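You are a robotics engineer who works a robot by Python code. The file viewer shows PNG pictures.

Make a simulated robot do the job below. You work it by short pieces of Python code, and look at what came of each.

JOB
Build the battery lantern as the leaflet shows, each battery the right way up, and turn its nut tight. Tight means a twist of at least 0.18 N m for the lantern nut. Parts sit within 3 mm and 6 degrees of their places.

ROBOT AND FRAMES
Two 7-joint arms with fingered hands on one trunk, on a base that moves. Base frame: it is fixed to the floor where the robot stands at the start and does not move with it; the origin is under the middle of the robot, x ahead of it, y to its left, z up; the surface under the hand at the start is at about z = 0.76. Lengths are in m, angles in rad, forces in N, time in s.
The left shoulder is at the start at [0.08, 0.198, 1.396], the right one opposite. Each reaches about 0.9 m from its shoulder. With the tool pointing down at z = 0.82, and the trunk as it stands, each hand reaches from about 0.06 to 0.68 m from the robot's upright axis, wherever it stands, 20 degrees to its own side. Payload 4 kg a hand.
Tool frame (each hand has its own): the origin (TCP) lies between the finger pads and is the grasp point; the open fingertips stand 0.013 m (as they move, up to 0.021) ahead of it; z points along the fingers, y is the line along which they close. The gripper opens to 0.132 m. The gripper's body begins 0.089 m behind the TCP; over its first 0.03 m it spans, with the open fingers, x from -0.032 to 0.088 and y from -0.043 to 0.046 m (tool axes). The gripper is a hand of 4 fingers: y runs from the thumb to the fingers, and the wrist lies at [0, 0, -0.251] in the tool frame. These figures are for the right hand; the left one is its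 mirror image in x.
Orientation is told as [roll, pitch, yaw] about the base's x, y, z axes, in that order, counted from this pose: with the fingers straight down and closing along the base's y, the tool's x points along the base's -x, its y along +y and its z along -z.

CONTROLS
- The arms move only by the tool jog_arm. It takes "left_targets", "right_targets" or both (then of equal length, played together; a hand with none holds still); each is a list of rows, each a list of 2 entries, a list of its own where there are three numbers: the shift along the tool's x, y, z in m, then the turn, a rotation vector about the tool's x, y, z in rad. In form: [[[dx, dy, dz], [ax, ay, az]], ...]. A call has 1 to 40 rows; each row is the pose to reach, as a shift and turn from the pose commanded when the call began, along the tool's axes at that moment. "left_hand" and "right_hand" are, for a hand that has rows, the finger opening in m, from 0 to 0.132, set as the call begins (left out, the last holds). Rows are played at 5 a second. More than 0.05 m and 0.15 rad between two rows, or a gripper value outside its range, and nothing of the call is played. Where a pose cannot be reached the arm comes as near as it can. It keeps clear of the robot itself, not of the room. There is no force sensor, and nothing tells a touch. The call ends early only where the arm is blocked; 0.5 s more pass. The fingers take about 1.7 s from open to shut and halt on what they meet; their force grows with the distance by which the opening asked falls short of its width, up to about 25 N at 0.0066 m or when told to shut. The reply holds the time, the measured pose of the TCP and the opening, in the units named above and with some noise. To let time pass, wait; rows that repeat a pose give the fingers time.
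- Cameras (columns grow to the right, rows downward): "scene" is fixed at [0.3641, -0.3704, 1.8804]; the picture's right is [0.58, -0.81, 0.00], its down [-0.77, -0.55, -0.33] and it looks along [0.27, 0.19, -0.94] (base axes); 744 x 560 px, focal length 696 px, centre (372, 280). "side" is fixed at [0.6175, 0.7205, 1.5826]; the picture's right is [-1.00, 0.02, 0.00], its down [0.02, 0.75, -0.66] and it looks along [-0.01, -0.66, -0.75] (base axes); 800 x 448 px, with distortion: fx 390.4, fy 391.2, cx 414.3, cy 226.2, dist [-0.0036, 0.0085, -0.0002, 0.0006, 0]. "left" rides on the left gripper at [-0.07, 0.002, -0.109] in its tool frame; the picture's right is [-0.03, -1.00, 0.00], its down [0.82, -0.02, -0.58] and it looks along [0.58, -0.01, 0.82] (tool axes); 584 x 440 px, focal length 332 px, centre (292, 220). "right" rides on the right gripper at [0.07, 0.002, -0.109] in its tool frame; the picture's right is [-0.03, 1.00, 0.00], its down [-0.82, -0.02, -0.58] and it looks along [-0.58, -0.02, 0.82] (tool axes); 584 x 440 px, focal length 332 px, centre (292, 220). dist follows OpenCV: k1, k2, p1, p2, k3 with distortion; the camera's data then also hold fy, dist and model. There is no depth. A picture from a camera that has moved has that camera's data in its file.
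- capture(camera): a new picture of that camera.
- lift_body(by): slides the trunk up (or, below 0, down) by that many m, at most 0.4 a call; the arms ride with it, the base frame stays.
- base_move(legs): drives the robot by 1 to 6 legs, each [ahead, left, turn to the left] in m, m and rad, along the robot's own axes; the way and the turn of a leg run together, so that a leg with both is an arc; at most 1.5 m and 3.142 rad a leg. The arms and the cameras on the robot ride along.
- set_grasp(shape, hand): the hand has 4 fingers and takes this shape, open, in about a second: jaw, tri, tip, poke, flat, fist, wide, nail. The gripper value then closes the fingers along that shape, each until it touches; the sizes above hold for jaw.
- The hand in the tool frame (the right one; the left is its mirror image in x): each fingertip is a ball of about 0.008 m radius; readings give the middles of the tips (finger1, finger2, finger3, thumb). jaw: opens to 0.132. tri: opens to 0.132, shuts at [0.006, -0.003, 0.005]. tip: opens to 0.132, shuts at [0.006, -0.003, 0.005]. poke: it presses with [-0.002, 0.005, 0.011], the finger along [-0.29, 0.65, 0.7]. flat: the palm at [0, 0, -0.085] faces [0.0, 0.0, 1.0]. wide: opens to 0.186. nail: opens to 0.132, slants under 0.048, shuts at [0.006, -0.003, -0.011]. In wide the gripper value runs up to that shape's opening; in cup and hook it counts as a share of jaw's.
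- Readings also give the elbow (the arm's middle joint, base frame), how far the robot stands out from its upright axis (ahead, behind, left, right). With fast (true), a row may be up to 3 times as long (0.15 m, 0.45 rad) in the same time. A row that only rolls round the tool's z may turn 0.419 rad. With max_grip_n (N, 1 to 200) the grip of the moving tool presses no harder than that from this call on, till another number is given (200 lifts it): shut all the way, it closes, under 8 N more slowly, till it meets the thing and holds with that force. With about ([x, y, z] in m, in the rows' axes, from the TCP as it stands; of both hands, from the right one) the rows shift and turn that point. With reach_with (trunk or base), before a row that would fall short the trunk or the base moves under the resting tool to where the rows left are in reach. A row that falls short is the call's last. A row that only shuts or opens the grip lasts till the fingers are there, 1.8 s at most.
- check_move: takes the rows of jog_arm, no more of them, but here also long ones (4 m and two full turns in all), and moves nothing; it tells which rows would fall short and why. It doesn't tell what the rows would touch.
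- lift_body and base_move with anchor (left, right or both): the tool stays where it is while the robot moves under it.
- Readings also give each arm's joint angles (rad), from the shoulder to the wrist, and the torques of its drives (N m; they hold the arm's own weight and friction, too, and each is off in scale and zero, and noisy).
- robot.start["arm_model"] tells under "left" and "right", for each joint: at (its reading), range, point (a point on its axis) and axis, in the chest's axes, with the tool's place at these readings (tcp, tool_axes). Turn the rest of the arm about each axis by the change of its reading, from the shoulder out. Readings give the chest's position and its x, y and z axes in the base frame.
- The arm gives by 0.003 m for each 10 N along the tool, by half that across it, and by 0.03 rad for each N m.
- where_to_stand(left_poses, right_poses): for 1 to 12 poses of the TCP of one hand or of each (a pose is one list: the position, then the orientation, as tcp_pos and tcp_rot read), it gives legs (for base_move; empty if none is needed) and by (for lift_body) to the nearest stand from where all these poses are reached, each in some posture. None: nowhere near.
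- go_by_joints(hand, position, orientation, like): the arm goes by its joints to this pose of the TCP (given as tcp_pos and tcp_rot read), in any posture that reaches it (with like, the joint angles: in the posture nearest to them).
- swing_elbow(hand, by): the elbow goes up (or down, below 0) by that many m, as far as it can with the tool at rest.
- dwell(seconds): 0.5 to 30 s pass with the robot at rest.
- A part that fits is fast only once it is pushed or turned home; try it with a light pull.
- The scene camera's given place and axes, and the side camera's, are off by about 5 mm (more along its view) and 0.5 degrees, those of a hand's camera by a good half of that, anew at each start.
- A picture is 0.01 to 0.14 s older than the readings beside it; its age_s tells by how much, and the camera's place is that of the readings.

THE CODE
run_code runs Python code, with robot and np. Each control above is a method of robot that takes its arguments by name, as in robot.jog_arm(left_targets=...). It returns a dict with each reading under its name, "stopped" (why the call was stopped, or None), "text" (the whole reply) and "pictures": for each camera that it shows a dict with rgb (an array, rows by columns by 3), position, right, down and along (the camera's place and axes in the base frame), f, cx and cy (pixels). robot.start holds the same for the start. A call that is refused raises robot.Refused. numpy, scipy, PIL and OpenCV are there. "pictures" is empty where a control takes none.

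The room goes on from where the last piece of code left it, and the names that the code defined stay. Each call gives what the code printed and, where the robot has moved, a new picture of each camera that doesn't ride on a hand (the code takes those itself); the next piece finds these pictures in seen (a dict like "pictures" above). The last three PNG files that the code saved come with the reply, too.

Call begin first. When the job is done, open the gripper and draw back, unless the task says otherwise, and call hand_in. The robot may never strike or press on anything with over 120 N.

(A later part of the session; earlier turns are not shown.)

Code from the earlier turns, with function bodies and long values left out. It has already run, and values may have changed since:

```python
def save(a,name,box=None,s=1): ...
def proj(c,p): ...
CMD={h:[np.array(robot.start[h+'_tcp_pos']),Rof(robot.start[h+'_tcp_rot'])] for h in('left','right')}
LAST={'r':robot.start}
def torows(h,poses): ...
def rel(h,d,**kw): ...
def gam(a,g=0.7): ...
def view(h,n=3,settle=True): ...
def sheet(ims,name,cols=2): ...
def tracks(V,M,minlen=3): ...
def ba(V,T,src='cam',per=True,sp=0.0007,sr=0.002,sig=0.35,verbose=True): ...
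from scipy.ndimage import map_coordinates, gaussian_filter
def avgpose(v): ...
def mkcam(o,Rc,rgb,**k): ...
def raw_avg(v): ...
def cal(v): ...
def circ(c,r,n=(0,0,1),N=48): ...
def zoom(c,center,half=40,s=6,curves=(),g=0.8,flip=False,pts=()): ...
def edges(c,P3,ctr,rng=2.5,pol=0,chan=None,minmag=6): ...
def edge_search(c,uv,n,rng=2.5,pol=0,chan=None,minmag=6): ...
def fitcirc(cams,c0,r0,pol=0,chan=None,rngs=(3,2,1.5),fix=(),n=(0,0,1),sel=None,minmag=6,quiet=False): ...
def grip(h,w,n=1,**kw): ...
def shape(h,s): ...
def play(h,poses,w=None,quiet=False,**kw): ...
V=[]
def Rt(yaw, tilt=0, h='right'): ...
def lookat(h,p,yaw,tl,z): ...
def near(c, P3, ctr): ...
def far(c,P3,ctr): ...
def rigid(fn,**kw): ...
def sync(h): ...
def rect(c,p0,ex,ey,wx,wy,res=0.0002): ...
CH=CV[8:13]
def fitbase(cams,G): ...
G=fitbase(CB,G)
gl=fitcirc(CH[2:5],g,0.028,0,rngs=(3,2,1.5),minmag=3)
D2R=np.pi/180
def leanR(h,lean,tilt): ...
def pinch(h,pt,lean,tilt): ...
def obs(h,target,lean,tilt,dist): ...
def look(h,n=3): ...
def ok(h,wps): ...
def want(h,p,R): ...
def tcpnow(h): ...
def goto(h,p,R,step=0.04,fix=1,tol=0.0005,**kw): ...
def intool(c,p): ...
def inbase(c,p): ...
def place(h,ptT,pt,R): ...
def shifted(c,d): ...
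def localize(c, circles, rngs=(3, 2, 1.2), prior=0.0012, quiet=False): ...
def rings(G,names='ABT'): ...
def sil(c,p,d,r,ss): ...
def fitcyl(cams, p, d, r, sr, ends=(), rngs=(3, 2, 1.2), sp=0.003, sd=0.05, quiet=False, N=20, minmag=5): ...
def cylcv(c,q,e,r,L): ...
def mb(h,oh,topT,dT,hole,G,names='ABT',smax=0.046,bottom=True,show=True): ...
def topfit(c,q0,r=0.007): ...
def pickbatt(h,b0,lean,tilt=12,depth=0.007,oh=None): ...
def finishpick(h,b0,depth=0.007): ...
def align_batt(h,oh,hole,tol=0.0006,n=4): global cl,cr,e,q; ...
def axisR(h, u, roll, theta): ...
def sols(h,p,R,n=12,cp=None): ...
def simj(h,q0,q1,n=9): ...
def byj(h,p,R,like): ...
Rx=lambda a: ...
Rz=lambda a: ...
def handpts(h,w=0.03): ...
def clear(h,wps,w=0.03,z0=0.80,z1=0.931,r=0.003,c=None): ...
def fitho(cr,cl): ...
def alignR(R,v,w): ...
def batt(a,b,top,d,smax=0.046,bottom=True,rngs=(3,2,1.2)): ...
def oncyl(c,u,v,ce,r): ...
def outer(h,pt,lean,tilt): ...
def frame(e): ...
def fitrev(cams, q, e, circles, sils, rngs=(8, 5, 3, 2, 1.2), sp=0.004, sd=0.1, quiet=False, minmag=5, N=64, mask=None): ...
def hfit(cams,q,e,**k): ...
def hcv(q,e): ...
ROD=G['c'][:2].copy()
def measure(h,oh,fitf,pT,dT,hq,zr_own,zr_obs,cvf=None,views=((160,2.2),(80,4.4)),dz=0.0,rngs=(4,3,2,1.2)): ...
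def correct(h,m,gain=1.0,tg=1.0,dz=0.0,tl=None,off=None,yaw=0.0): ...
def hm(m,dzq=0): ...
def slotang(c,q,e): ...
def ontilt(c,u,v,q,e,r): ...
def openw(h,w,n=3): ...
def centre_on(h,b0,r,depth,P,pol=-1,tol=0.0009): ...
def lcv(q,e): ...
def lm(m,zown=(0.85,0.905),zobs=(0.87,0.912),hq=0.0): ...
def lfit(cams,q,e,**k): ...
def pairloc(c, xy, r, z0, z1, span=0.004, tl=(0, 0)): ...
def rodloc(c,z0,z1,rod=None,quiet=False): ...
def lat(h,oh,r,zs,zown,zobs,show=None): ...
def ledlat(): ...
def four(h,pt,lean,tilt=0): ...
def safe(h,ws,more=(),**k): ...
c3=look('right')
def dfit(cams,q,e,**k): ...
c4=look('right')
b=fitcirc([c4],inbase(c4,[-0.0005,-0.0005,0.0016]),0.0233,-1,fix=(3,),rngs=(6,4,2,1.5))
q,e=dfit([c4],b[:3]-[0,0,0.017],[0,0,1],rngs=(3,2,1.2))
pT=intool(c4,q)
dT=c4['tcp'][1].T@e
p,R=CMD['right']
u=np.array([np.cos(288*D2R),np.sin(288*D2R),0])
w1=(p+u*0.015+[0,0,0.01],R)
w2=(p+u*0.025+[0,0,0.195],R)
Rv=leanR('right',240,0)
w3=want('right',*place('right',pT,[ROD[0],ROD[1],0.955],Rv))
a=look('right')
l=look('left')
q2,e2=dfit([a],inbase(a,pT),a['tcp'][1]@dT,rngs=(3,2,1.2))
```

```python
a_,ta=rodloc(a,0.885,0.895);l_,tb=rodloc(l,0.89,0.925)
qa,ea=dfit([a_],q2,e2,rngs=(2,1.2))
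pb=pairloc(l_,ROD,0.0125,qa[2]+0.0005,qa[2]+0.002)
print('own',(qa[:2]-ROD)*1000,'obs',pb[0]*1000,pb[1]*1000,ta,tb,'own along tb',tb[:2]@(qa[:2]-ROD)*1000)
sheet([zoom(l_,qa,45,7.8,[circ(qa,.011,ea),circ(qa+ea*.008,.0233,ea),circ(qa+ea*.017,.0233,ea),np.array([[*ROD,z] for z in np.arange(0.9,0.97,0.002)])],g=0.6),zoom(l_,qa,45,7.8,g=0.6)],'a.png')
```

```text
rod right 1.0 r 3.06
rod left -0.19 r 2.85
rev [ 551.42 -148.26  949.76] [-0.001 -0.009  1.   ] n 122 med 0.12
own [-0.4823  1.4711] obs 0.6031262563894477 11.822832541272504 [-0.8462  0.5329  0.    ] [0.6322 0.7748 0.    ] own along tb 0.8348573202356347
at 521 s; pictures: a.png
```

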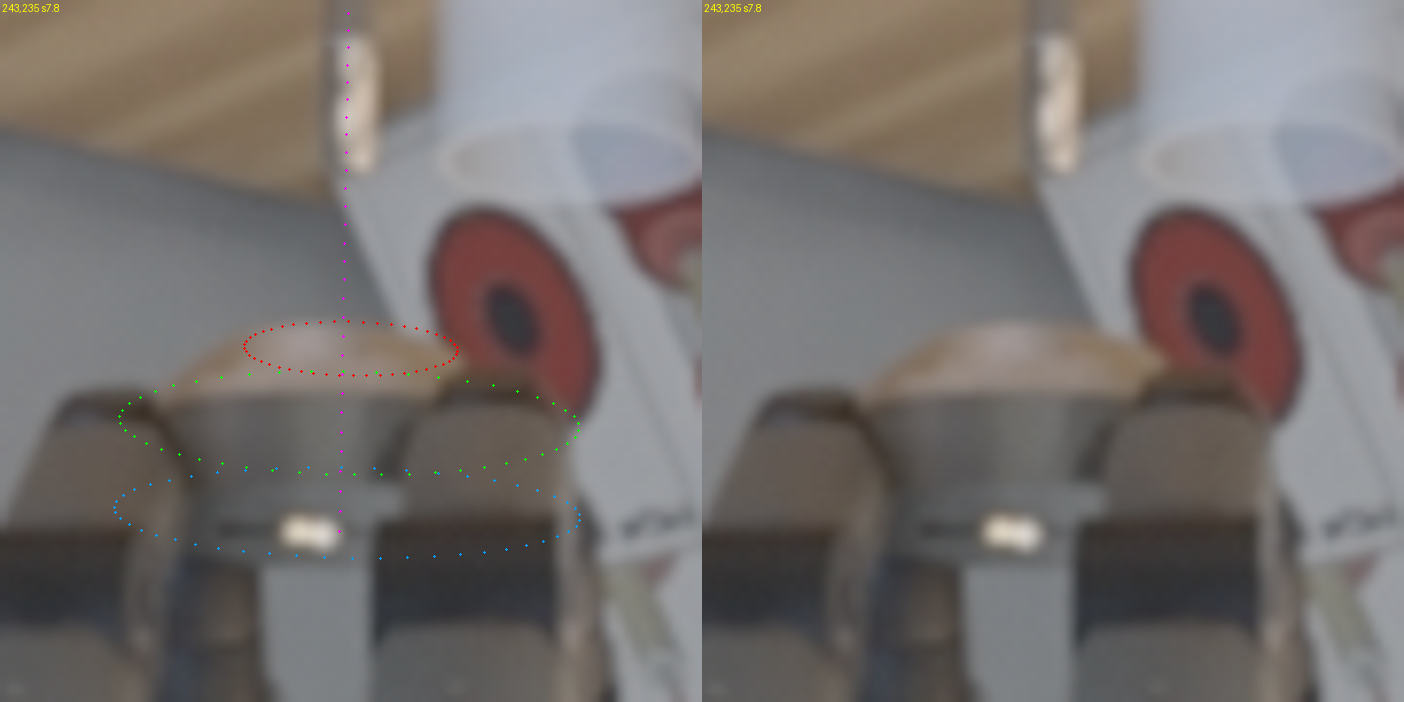

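```python
off=np.linalg.solve(np.array([ta[:2],tb[:2]]),[0.00119,0.0002]);print(off)
rel('right',[-off[0]*0.9,-off[1]*0.9,-0.0135],step=0.004,quiet=True)
a=cal(view('right',2,False));l=cal(view('left',2,False));V.pop();V.pop()
print(np.array(LAST['r']['right_fingertips'])[:,1])
a_,ta=rodloc(a,0.885,0.895);l_,tb=rodloc(l,0.89,0.925)
qa,ea=dfit([a_],inbase(a_,[-0.0009,0.0005,0.022]),e2,rngs=(3,2,1.2));print(intool(a_,qa),'own ta,tb',ta[:2]@(qa[:2]-ROD)*1000,tb[:2]@(qa[:2]-ROD)*1000)
sheet([zoom(a_,qa,110,3.2,[np.array([[*ROD,z] for z in np.arange(0.88,0.96,0.002)])],g=0.7)[:702,:702],zoom(l_,qa,45,7.8,[np.array([[*ROD,z] for z in np.arange(0.9,0.97,0.002)])],g=0.6)],'a.png')
```

```text
[-0.0008  0.0009]
[ 0.0186  0.0205 -0.0176 -0.0202]
rod right -2.58 r 3.05
rod left -0.17 r 2.86
rev [ 554.63 -152.32  937.75] [-0.002 -0.004  1.   ] n 121 med 0.14
[-0.0009  0.0004  0.022 ] own ta,tb -3.6642158438241896 -0.2885909603802834
at 522 s; pictures: scene, side, a.png
```

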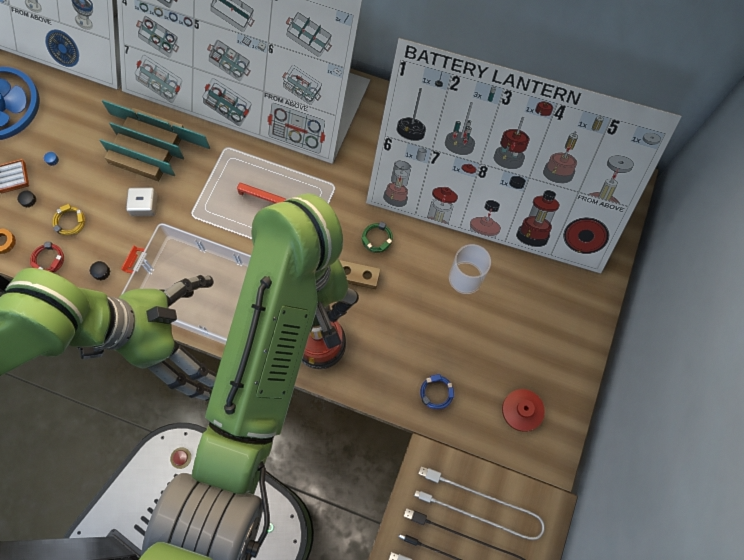

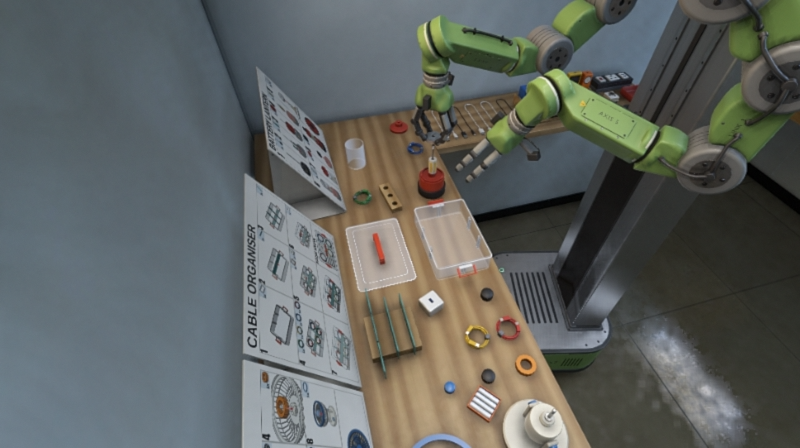

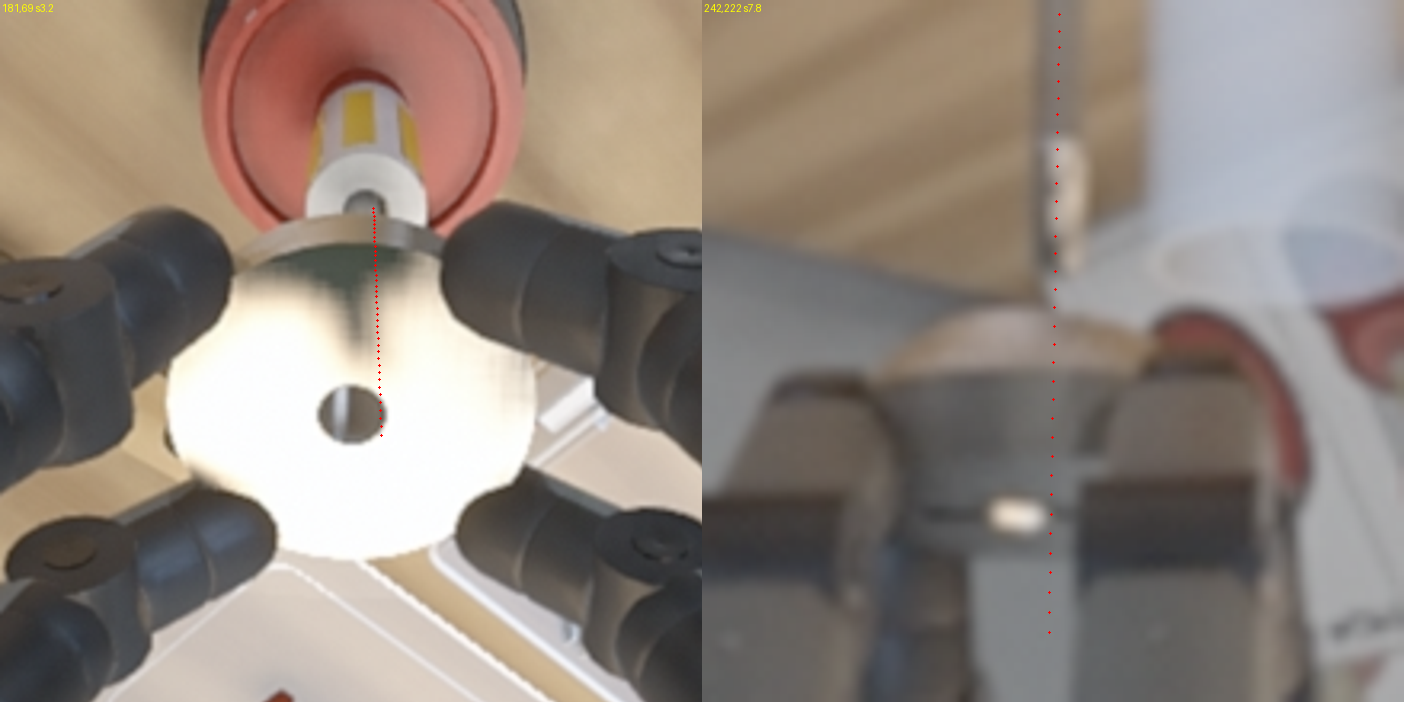

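```python
def ledloc(c,z0=0.862,z1=0.879,r=0.0112):
    o,rr,t=pairloc(c,ROD,r,z0,z1);dl=-o;print('led',round(dl*1000,2),round(rr*1000,2))
    s=shifted(c,t*dl);s['tcp']=(c['tcp'][0]+t*dl,c['tcp'][1]);return s,t
def rect(c,xy,z0,z1,half=0.03,res=0.0001):
    v=np.r_[np.array(xy)-c['position'][:2],0];v/=np.linalg.norm(v);t=np.array([-v[1],v[0],0])
    s=np.arange(half,-half-1e-9,-res);zs=np.arange(z1,z0,-res)
    uv=proj(c,np.r_[xy,0]+zs[:,None,None]*np.array([0,0,1.])+s[None,:,None]*t)
    return np.stack([map_coordinates(c['rgb'][...,i].astype(float),[uv[...,1]-.5,uv[...,0]-.5],order=3,mode='nearest') for i in range(3)],-1),s,zs
a_,ta=ledloc(a)
qa,ea=dfit([a_],inbase(a_,[-0.0009,0.0005,0.022]),e2,rngs=(3,2,1.2));print('own ta,tb',ta[:2]@(qa[:2]-ROD)*1000,tb[:2]@(qa[:2]-ROD)*1000)
im,s,zs=rect(l_,ROD,0.905,0.965)
rb=im[...,0]-im[...,2]
for z in np.arange(0.934,0.942,0.001):
    i=abs(zs-z).argmin();m=(rb[i]>3)&(abs(s)<0.02);
    if m.any(): print(round(z,4),s[m].min().round(4),s[m].max().round(4),((s[m].min()+s[m].max())/2*1000).round(2))
im2=gam(np.clip(im,0,255),0.6);im2[::6,len(s)//2]=[255,0,0]
sheet([im2,np.repeat(np.clip(128+rb*6,0,255)[...,None],3,2)],'a.png')
```

```text
led -1.29 11.09
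rev [ 553.52 -151.66  937.75] [-0.002 -0.004  1.   ] n 121 med 0.14
own ta,tb -2.3732256677809964 -0.47494965726563537
0.934 -0.011 0.0179 3.45
0.935 -0.0127 0.0199 3.6
0.936 -0.0141 0.0199 2.9
0.937 -0.0158 0.0199 2.05
0.938 -0.0172 0.0199 1.35
0.939 -0.0183 0.0199 0.8
0.94 -0.0194 0.0199 0.25
0.941 -0.02 0.0199 -0.05
at 522 s; pictures: a.png
```

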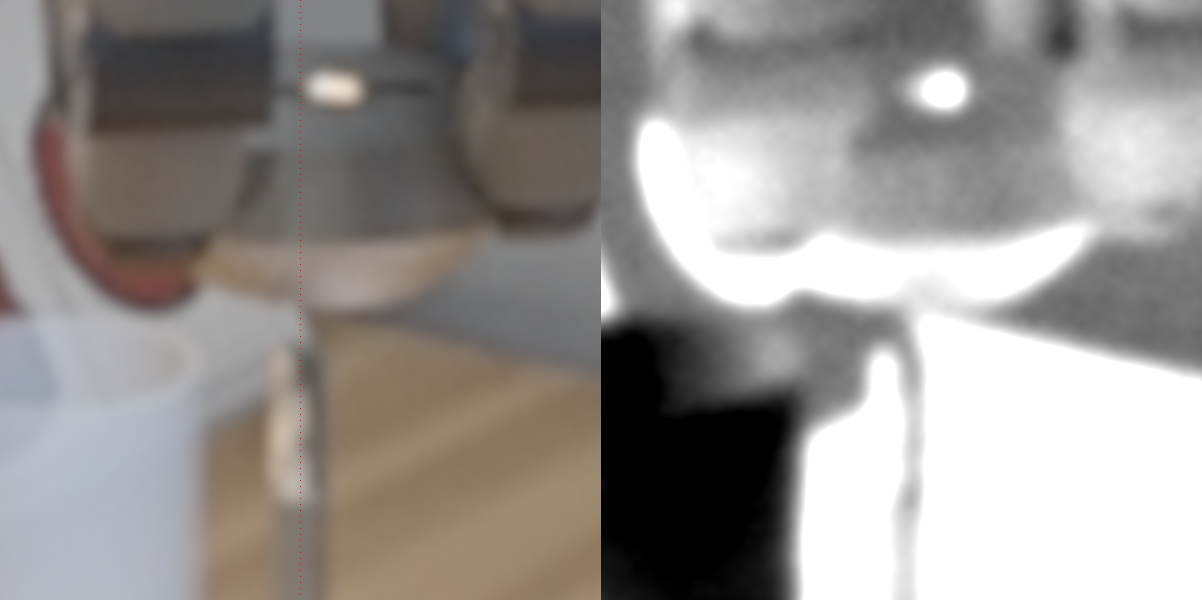

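```python
Mx=np.array([ta[:2],tb[:2]]);off=np.linalg.solve(Mx,[-0.0023,-0.0021]);print(off)
rel('right',[-off[0]*0.85,-off[1]*0.85,0],step=0.004,quiet=True)
def dlook(z0=0.905,z1=0.965):
    global a,l,a_,l_,qa,ea,ta,tb
    a=look('right');l=cal(view('left',3,False));V.pop()
    a_,ta=ledloc(a);l_,tb=rodloc(l,0.885,0.905)
    qa,ea=dfit([a_],inbase(a_,[-0.0009,0.0005,0.022]),e2,rngs=(3,2,1.2));print(intool(a_,qa),'own ta,tb',ta[:2]@(qa[:2]-ROD)*1000,tb[:2]@(qa[:2]-ROD)*1000,LAST['r']['right_joint torques'])
    im,s,zs=rect(l_,ROD,z0,z1);im2=gam(np.clip(im,0,255),0.6);im2[::6,len(s)//2]=[255,0,0]
    for dd in (-120,120): im2[::12,len(s)//2+dd]=[0,255,0]
    sheet([zoom(a_,qa,100,3,[np.array([[*ROD,z] for z in np.arange(0.86,0.96,0.002)])],g=0.7),im2[:600,:600]],'a.png')
dlook()
```

```text
[ 0.0007 -0.0033]
led -0.88 11.03
rod left -0.16 r 2.75
rev [ 551.91 -148.01  938.06] [-0.009 -0.007  1.   ] n 122 med 0.11
[-0.001   0.0004  0.0221] own ta,tb 0.9435927858998311 1.338300244757787 [1.26, 6.96, 9.03, 9.14, -0.11, -0.06, -0.07]
at 523 s; pictures: scene, side, a.png
```

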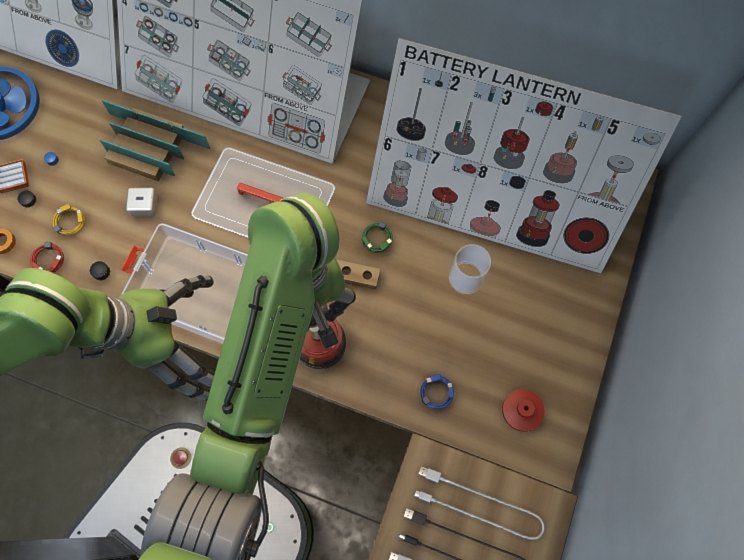

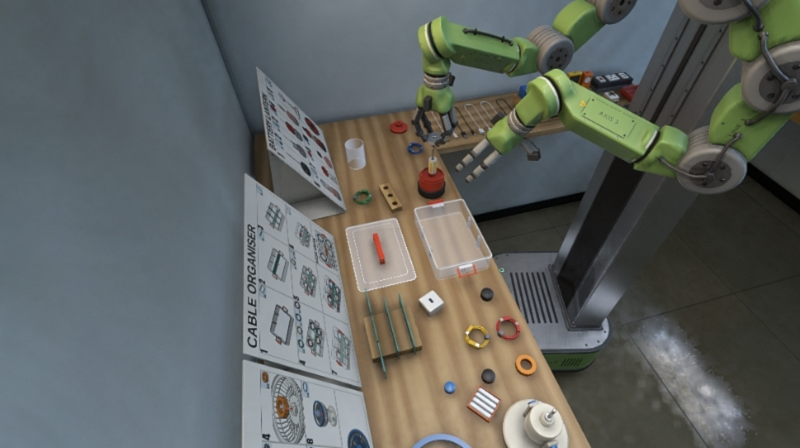

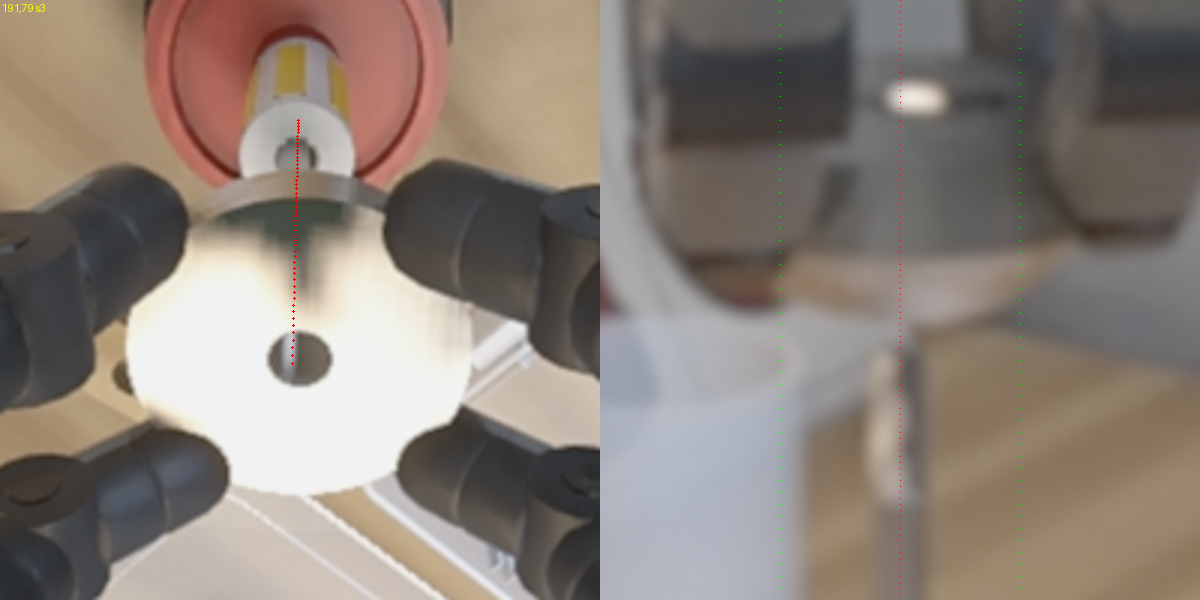

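```python
Mx=np.array([ta[:2],tb[:2]]);off=np.linalg.solve(Mx,[0.0006,-0.0007]);print(off)
rel('right',[-off[0],-off[1],-0.001],step=0.004,quiet=True)
rel('right',[0,0,-0.007],step=0.0012,quiet=True)
dlook()
```

```text
[-0.0009 -0.0002]
led -0.38 10.95
rod left -0.15 r 2.76
rev [ 553.92 -148.02  929.39] [-0.001  0.002  1.   ] n 122 med 0.12
[-0.0007  0.0004  0.0219] own ta,tb -0.8180365394895922 2.595794002278219 [1.34, 6.77, 8.61, 9.22, -0.14, 0.01, -0.08]
at 526 s; pictures: scene, side, a.png
```

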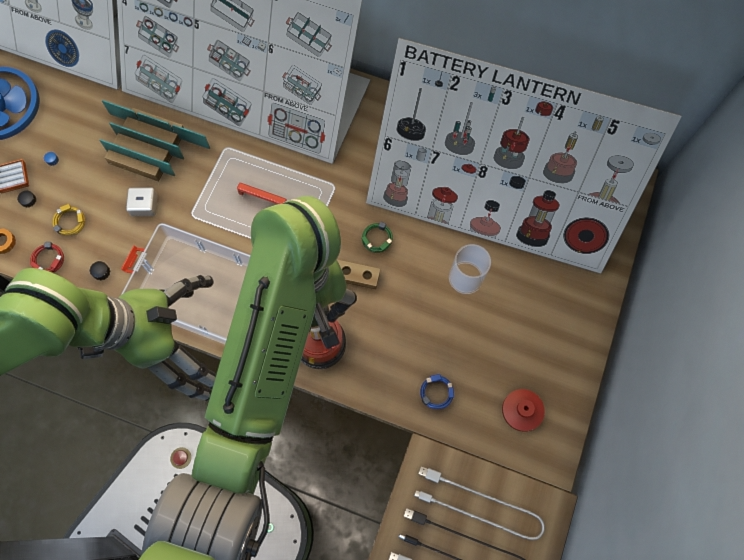

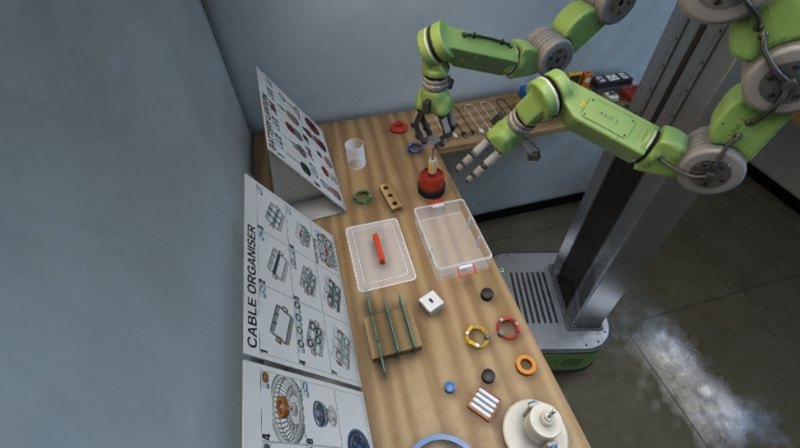

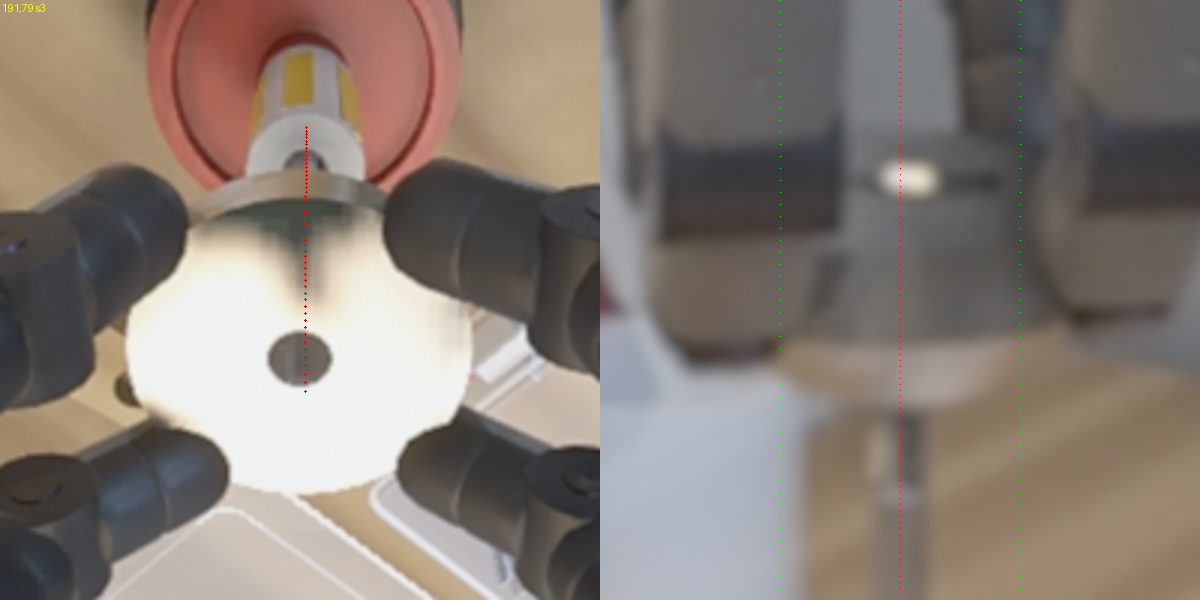

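```python
rel('right',[ta[0]*0.0003,ta[1]*0.0003,-0.020],step=0.002,quiet=True)
a=look('right');l=cal(view('left',3,False));V.pop()
qa,ea=dfit([a],inbase(a,[-0.0009,0.0005,0.022]),e2,rngs=(3,2,1.2));print(intool(a,qa),LAST['r']['right_joint torques'])
im,s,zs=rect(l,ROD,0.875,0.935);im2=gam(np.clip(im,0,255),0.6);im2[::6,len(s)//2]=[255,0,0]
sheet([zoom(a,qa,100,3,g=0.7),im2[:600,:600]],'a.png')
```

```text
rev [ 553.59 -148.29  911.03] [-0.001  0.005  1.   ] n 122 med 0.12
[-0.0006  0.0003  0.0219] [1.19, 7.01, 9.11, 9.41, 0.13, 0.28, -0.07]
at 530 s; pictures: scene, side, a.png
```

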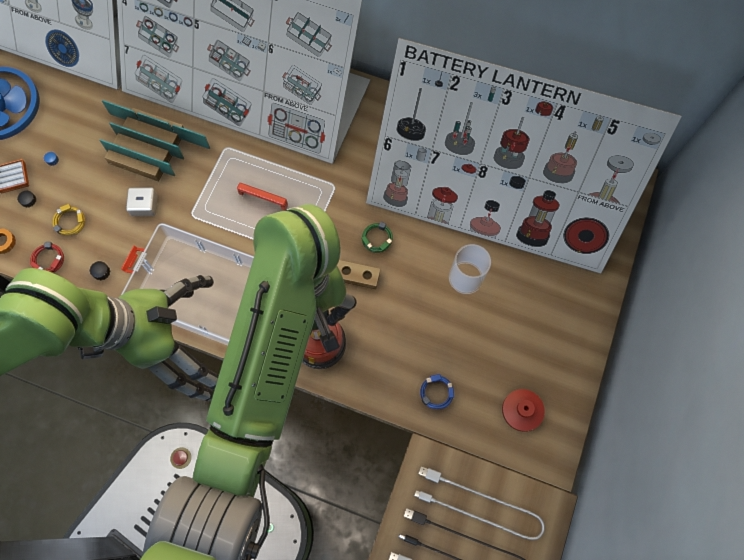

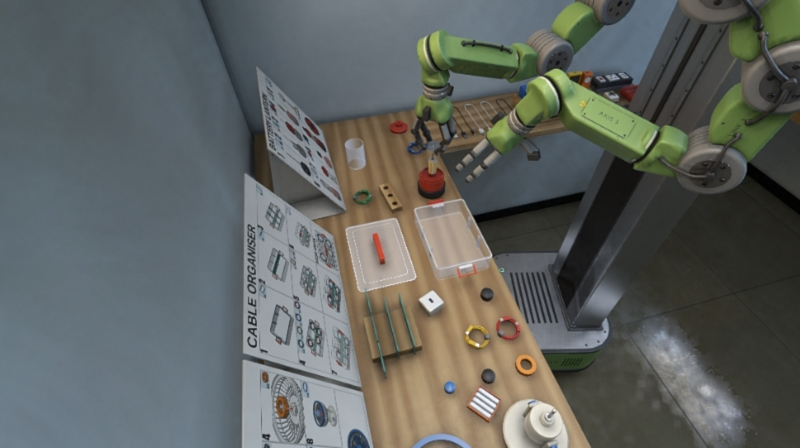

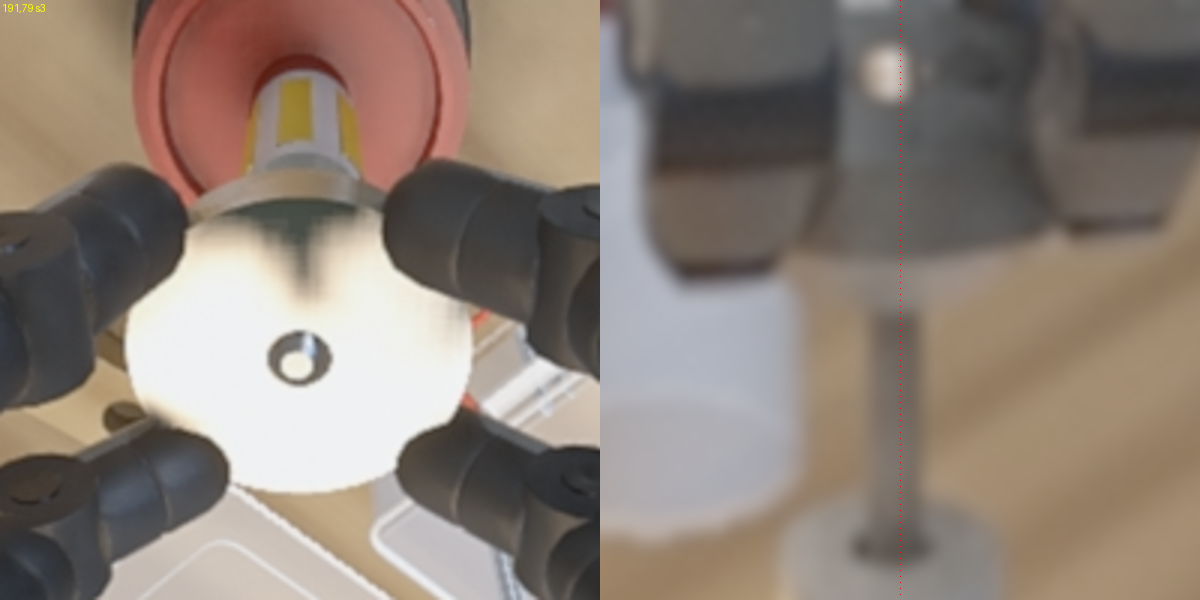

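```python
rel('right',[0,0,-0.026],step=0.0025,quiet=True)
def dl2():
    global a,l,qa,ea
    a=look('right');l=cal(view('left',3,False));V.pop()
    qa,ea=dfit([a],inbase(a,[-0.0009,0.0005,0.022]),e2,rngs=(3,2,1.2));print(intool(a,qa),LAST['r']['right_joint torques'])
    im,s,zs=rect(l,ROD,0.86,0.92);im2=gam(np.clip(im,0,255),0.6);im2[::6,len(s)//2]=[255,0,0]
    sheet([zoom(a,qa,100,3,g=0.7),im2[:600,:600]],'a.png')
dl2()
rel('right',[0,0,-0.003],step=0.001,quiet=True)
dl2()
```

```text
rev [ 552.22 -147.07  883.29] [ 0.004 -0.002  1.   ] n 105 med 0.17
[-0.0008  0.0002  0.0218] [1.33, 6.45, 8.69, 9.15, 0.12, -0.01, -0.08]
rev [ 551.07 -147.18  881.83] [ 0.007 -0.006  1.   ] n 107 med 0.17
[-0.0009  0.0003  0.0217] [1.13, 6.64, 8.48, 9.15, 0.01, -0.18, -0.03]
at 535 s; pictures: scene, side, a.png
```

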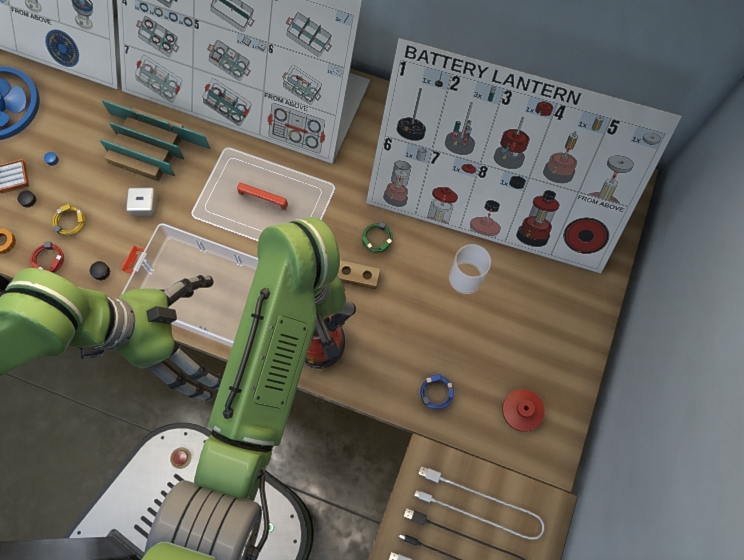

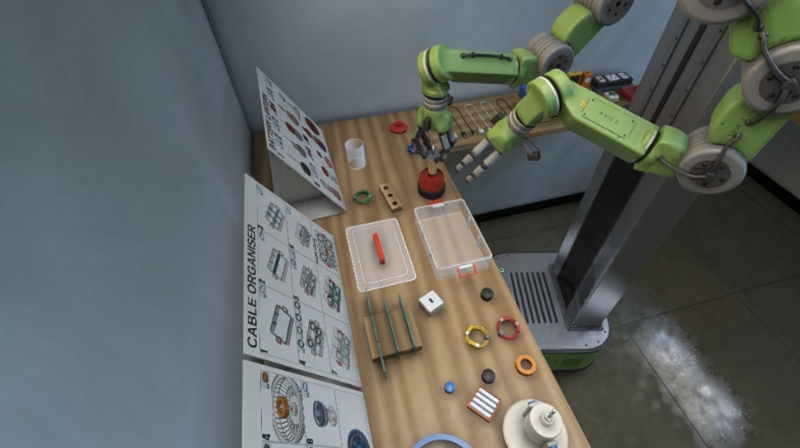

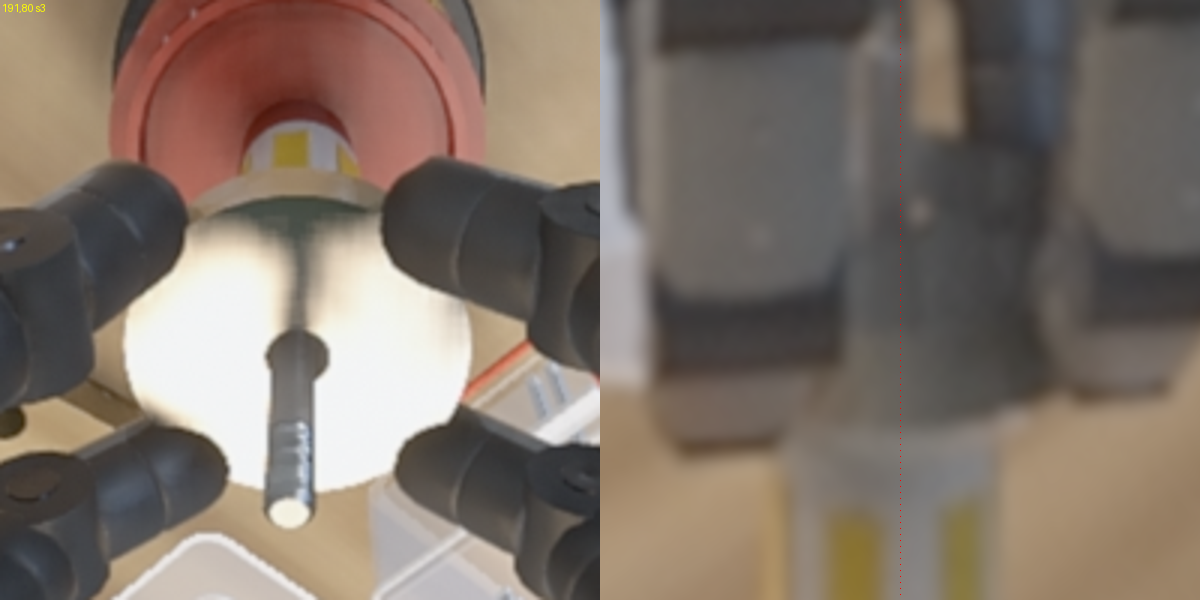

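```python
openw('right',0.056)
a=look('right');q3,e3=dfit([a],qa,ea,rngs=(3,2,1.2))
rel('right',[0,0,0.11],step=0.02)
a2=look('right');l=look('left')
q4,e4=dfit([a2,l],q3,e3,rngs=(4,3,2,1.2))
sheet([zoom(a2,q4,70,5,g=0.7),zoom(l,q4-[0,0,0.02],100,3.5,g=0.6,flip=True)],'a.png')
```

```text
right w 0.0551 [[0.0183, 0.0363, 0.0045], [-0.0178, 0.0357, 0.0044], [-0.0186, -0.0362, 0.0051], [0.0189, -0.0353, 0.0052]]
open [ 0.0363  0.0357 -0.0362 -0.0353]
rev [ 551.12 -147.37  881.98] [ 0. -0.  1.] n 136 med 0.13
right t 538.5 pos [ 0.5532 -0.146   1.0128] rot [-0.002  0.004  1.049] w 0.0552 err mm [-0.5  2.3  0.5] rerr [-0.001 -0.001  0.003] stop None
rev [ 551.27 -147.2   881.59] [ 0.01  -0.013  1.   ] n 260 med 0.16
at 539 s; pictures: scene, side, a.png
```

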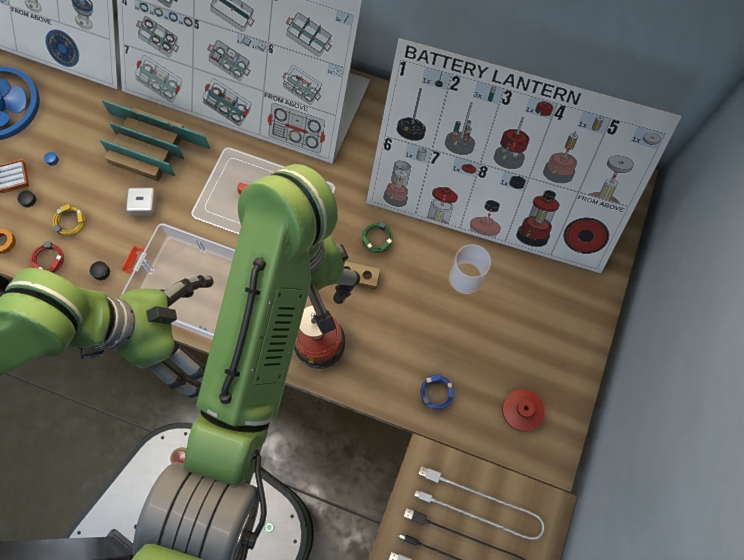

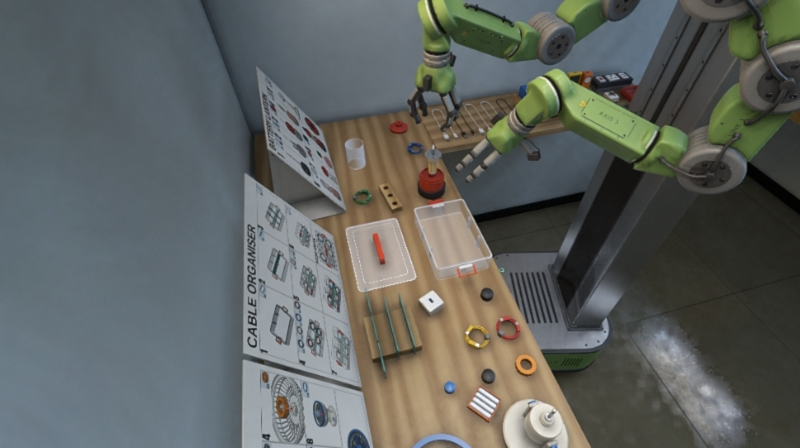

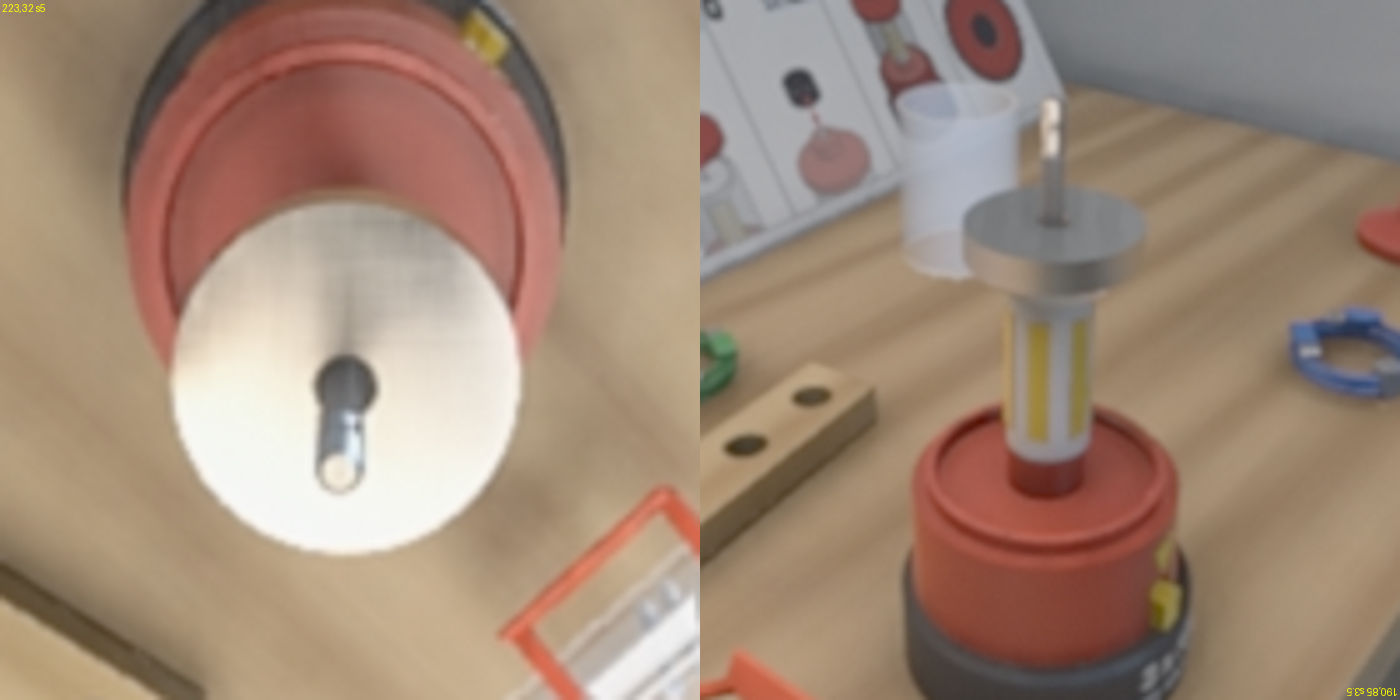

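```python
qh,eh=hfit([a2,l],np.r_[ROD,0.790],[0,0,1],rngs=(5,3,2,1.2))
for c_ in (a2,l): print(pairloc(c_,ROD,0.037,0.797,0.815,span=0.006)[:2], pairloc(c_,ROD,0.003,0.905,0.925,span=0.006))
sc=seen['scene'] if 'scene' in seen else None
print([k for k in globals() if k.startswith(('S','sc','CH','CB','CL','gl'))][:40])
print(gl,len(CH))
```

```text
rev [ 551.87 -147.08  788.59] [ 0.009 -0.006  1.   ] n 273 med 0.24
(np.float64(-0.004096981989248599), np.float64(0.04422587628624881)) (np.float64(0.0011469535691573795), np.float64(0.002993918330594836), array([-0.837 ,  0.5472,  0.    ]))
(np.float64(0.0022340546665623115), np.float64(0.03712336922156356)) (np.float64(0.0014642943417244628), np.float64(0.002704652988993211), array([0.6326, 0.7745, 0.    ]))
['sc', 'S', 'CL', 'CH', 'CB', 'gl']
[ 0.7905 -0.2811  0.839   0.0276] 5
at 539 s; pictures: none, as the robot has not moved
```

```python
ROD=np.array([0.5520,-0.1480]);G['c']=np.r_[ROD,G['c'][2:]] if len(G['c'])>2 else ROD.copy()
print(LAST['r']['chest position'],LAST['r']['trunk travel left (down, up)'],LAST['r']['stands out'],LAST['r']['right_elbow'],LAST['r']['left_elbow'])
for lean in (180,210,240):
  for z in (0.90,0.825):
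    ps=[(CMD['right'][0]+[0,0,0.0],CMD['right'][1]),four('right',[gl[0],gl[1],0.93],lean),four('right',[gl[0],gl[1],z],lean)]
    print(lean,z,robot.check_move(right_targets=torows('right',[(np.array(p),R) for p,R in ps]))['text'].split('\n')[0][:400])
```

```text
[0.0996, -0.0788, 1.4169] [-0.825, 0.015] [0.528, 0.275, 0.341, 0.284] [0.2768, -0.2428, 1.1757] [0.077, 0.1792, 1.1368]
180 0.9 right hand would fall short: row 2, 3 (row 2: the arm is stretched; short by 0.003 m and 0.017 rad; the last pose is in reach with the trunk moved by -0.05 m; with reach_with the robot looks for a place from which the rows are in reach)
180 0.825 right hand would fall short: row 2, 3 (row 2: the arm is stretched; short by 0.003 m and 0.017 rad; the last pose is in reach with the trunk moved by -0.15 m; with reach_with the robot looks for a place from which the rows are in reach)
210 0.9 right hand would fall short: row 2, 3 (row 2: the arm is stretched; short by 0.005 m and 0.0 rad; the last pose is in reach with the trunk moved by -0.05 m; with reach_with the robot looks for a place from which the rows are in reach)
210 0.825 right hand would fall short: row 2, 3 (row 2: the arm is stretched; short by 0.005 m and 0.0 rad; the last pose is in reach with the trunk moved by -0.15 m; with reach_with the robot looks for a place from which the rows are in reach)
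240 0.9 right hand would fall short: row 2, 3 (row 2: the arm is stretched; short by 0.005 m and 0.0 rad; the last pose is in reach with the trunk moved by -0.05 m; with reach_with the robot looks for a place from which the rows are in reach)
240 0.825 right hand would fall short: row 2, 3 (row 2: the arm is stretched; short by 0.005 m and 0.0 rad; the last pose is in reach with the trunk moved by -0.15 m; with reach_with the robot looks for a place from which the rows are in reach)
at 539 s; pictures: scene, side
```

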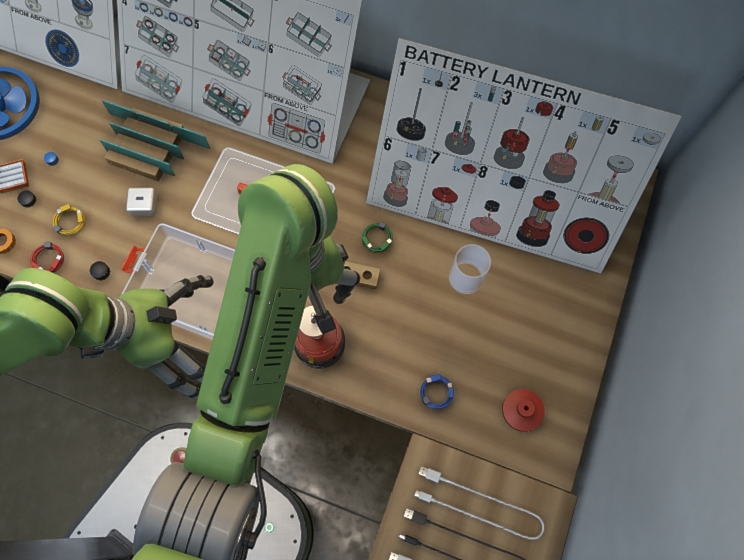

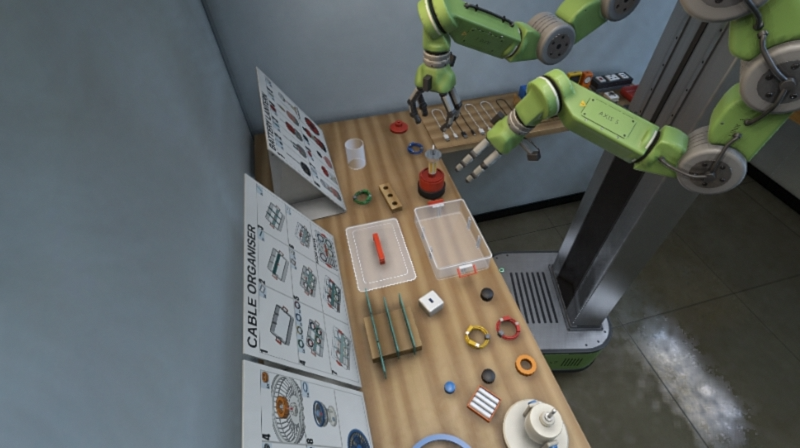

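```python
def trunk(by,n=2):
    for i in range(n):
        d=by/n
        if d<0:
            for h in ('left','right'): safe(h,[(CMD[h][0]+[0,0,-d],CMD[h][1])],quiet=True)
        r=robot.lift_body(by=d);LAST['r']=r;print(r['stopped'],r['chest position'])
        for h in ('left','right'): sync(h)
        if d>0:
            for h in ('left','right'): safe(h,[(CMD[h][0]+[0,0,-d],CMD[h][1])],quiet=True)
trunk(-0.17)
print(LAST['r']['right_elbow'],LAST['r']['left_elbow'],LAST['r']['right_joint angles'])
ps=[four('right',[gl[0]-0.03,gl[1],0.98],197),four('right',[gl[0],gl[1],0.90],197),four('right',[gl[0],gl[1],0.82],197)]
print(ok('right',ps))
```

```text
None [0.1007, -0.079, 1.3404]
left t 543.6 pos [ 0.4355 -0.0562  0.9573] rot [0.001 0.522 2.449] w 0.1316 err mm [-0.8  0.5 -0.2] rerr [-0.  0. -0.] stop None
right t 544.1 pos [ 0.5501 -0.1484  1.0133] rot [0.    0.004 1.049] w 0.0552 err mm [-0.1 -0.6 -0.7] rerr [0.    0.    0.001] stop None
Traceback (most recent call last):
  File "code119", line 10, in <module>
    trunk(-0.17)
    ~~~~~^^^^^^^
  File "code119", line 5, in trunk
    for h in ('left','right'): safe(h,[(CMD[h][0]+[0,0,-d],CMD[h][1])],quiet=True)
                               ~~~~^^^^^^^^^^^^^^^^^^^^^^^^^^^^^^^^^^^^^^^^^^^^^^^
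  File "code98", line 7, in safe
    if r is not True: raise RuntimeError(r)
                      ^^^^^^^^^^^^^^^^^^^^^
RuntimeError: right hand would fall short: row 1 (row 1: joint 3, 6 at its end (1 is at the shoulder); short by 0.072 m and 0.0 rad; no clear posture reaches the la
at 545 s; pictures: scene, side
```

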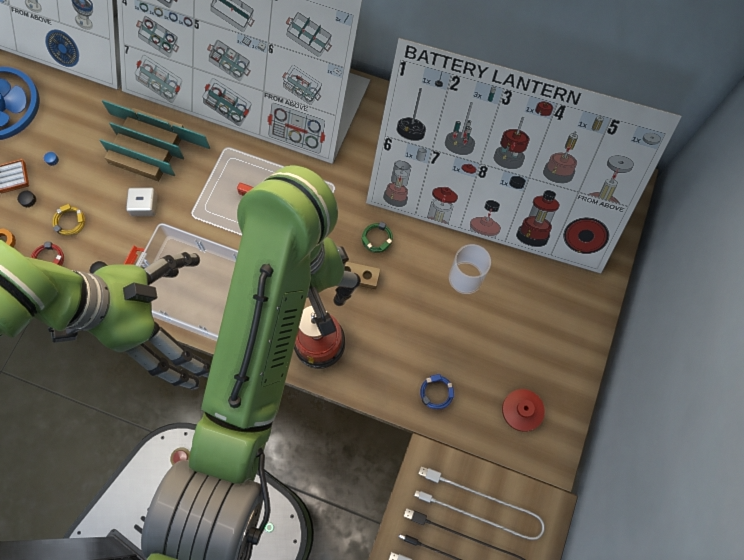

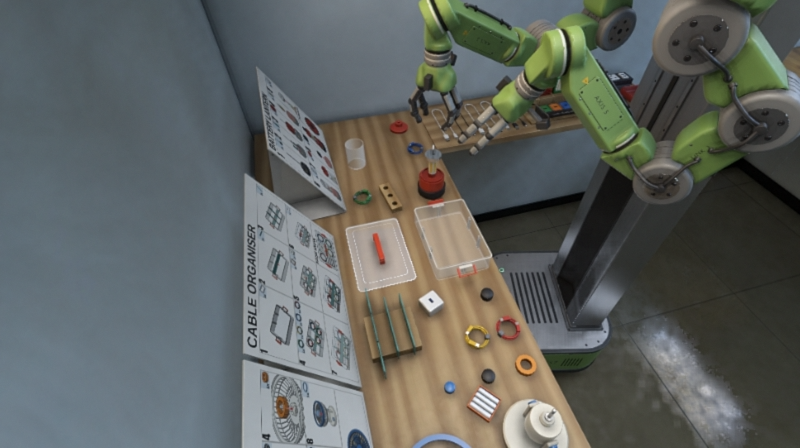

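```python
w=four('right',[gl[0]-0.03,gl[1],1.0],197)
safe('right',[w],w=0.085)
r=robot.lift_body(by=-0.085);LAST['r']=r;print(r['stopped'],r['chest position'])
for h in ('left','right'): sync(h)
ps=[four('right',[gl[0],gl[1],0.90],197),four('right',[gl[0],gl[1],0.82],197)]
print(ok('right',ps),LAST['r']['right_elbow'],LAST['r']['left_elbow'])
g1=look('right');save(gam(g1['rgb'],0.8),'a.png',s=1.6)
```

```text
right t 547.1 pos [ 0.7619 -0.2821  1.006 ] rot [0.006 0.003 0.296] w 0.0827 err mm [ 1.4 -1.   1. ] rerr [ 0.005  0.005 -0.001] stop None
None [0.1026, -0.0794, 1.2567]
left t 549.3 pos [ 0.4364 -0.0558  0.9581] rot [0.001 0.52  2.448] w 0.1316 err mm [-0.5  0.4  0. ] rerr [ 0.     0.001 -0.001] stop None
right t 549.8 pos [ 0.7619 -0.2809  0.9209] rot [0.001 0.001 0.299] w 0.0827 err mm [ 0.5 -0.1  0.4] rerr [-0.001 -0.     0.001] stop None
True [0.4519, -0.276, 1.1359] [0.1233, 0.1503, 0.9988]
at 550 s; pictures: scene, side, a.png
```

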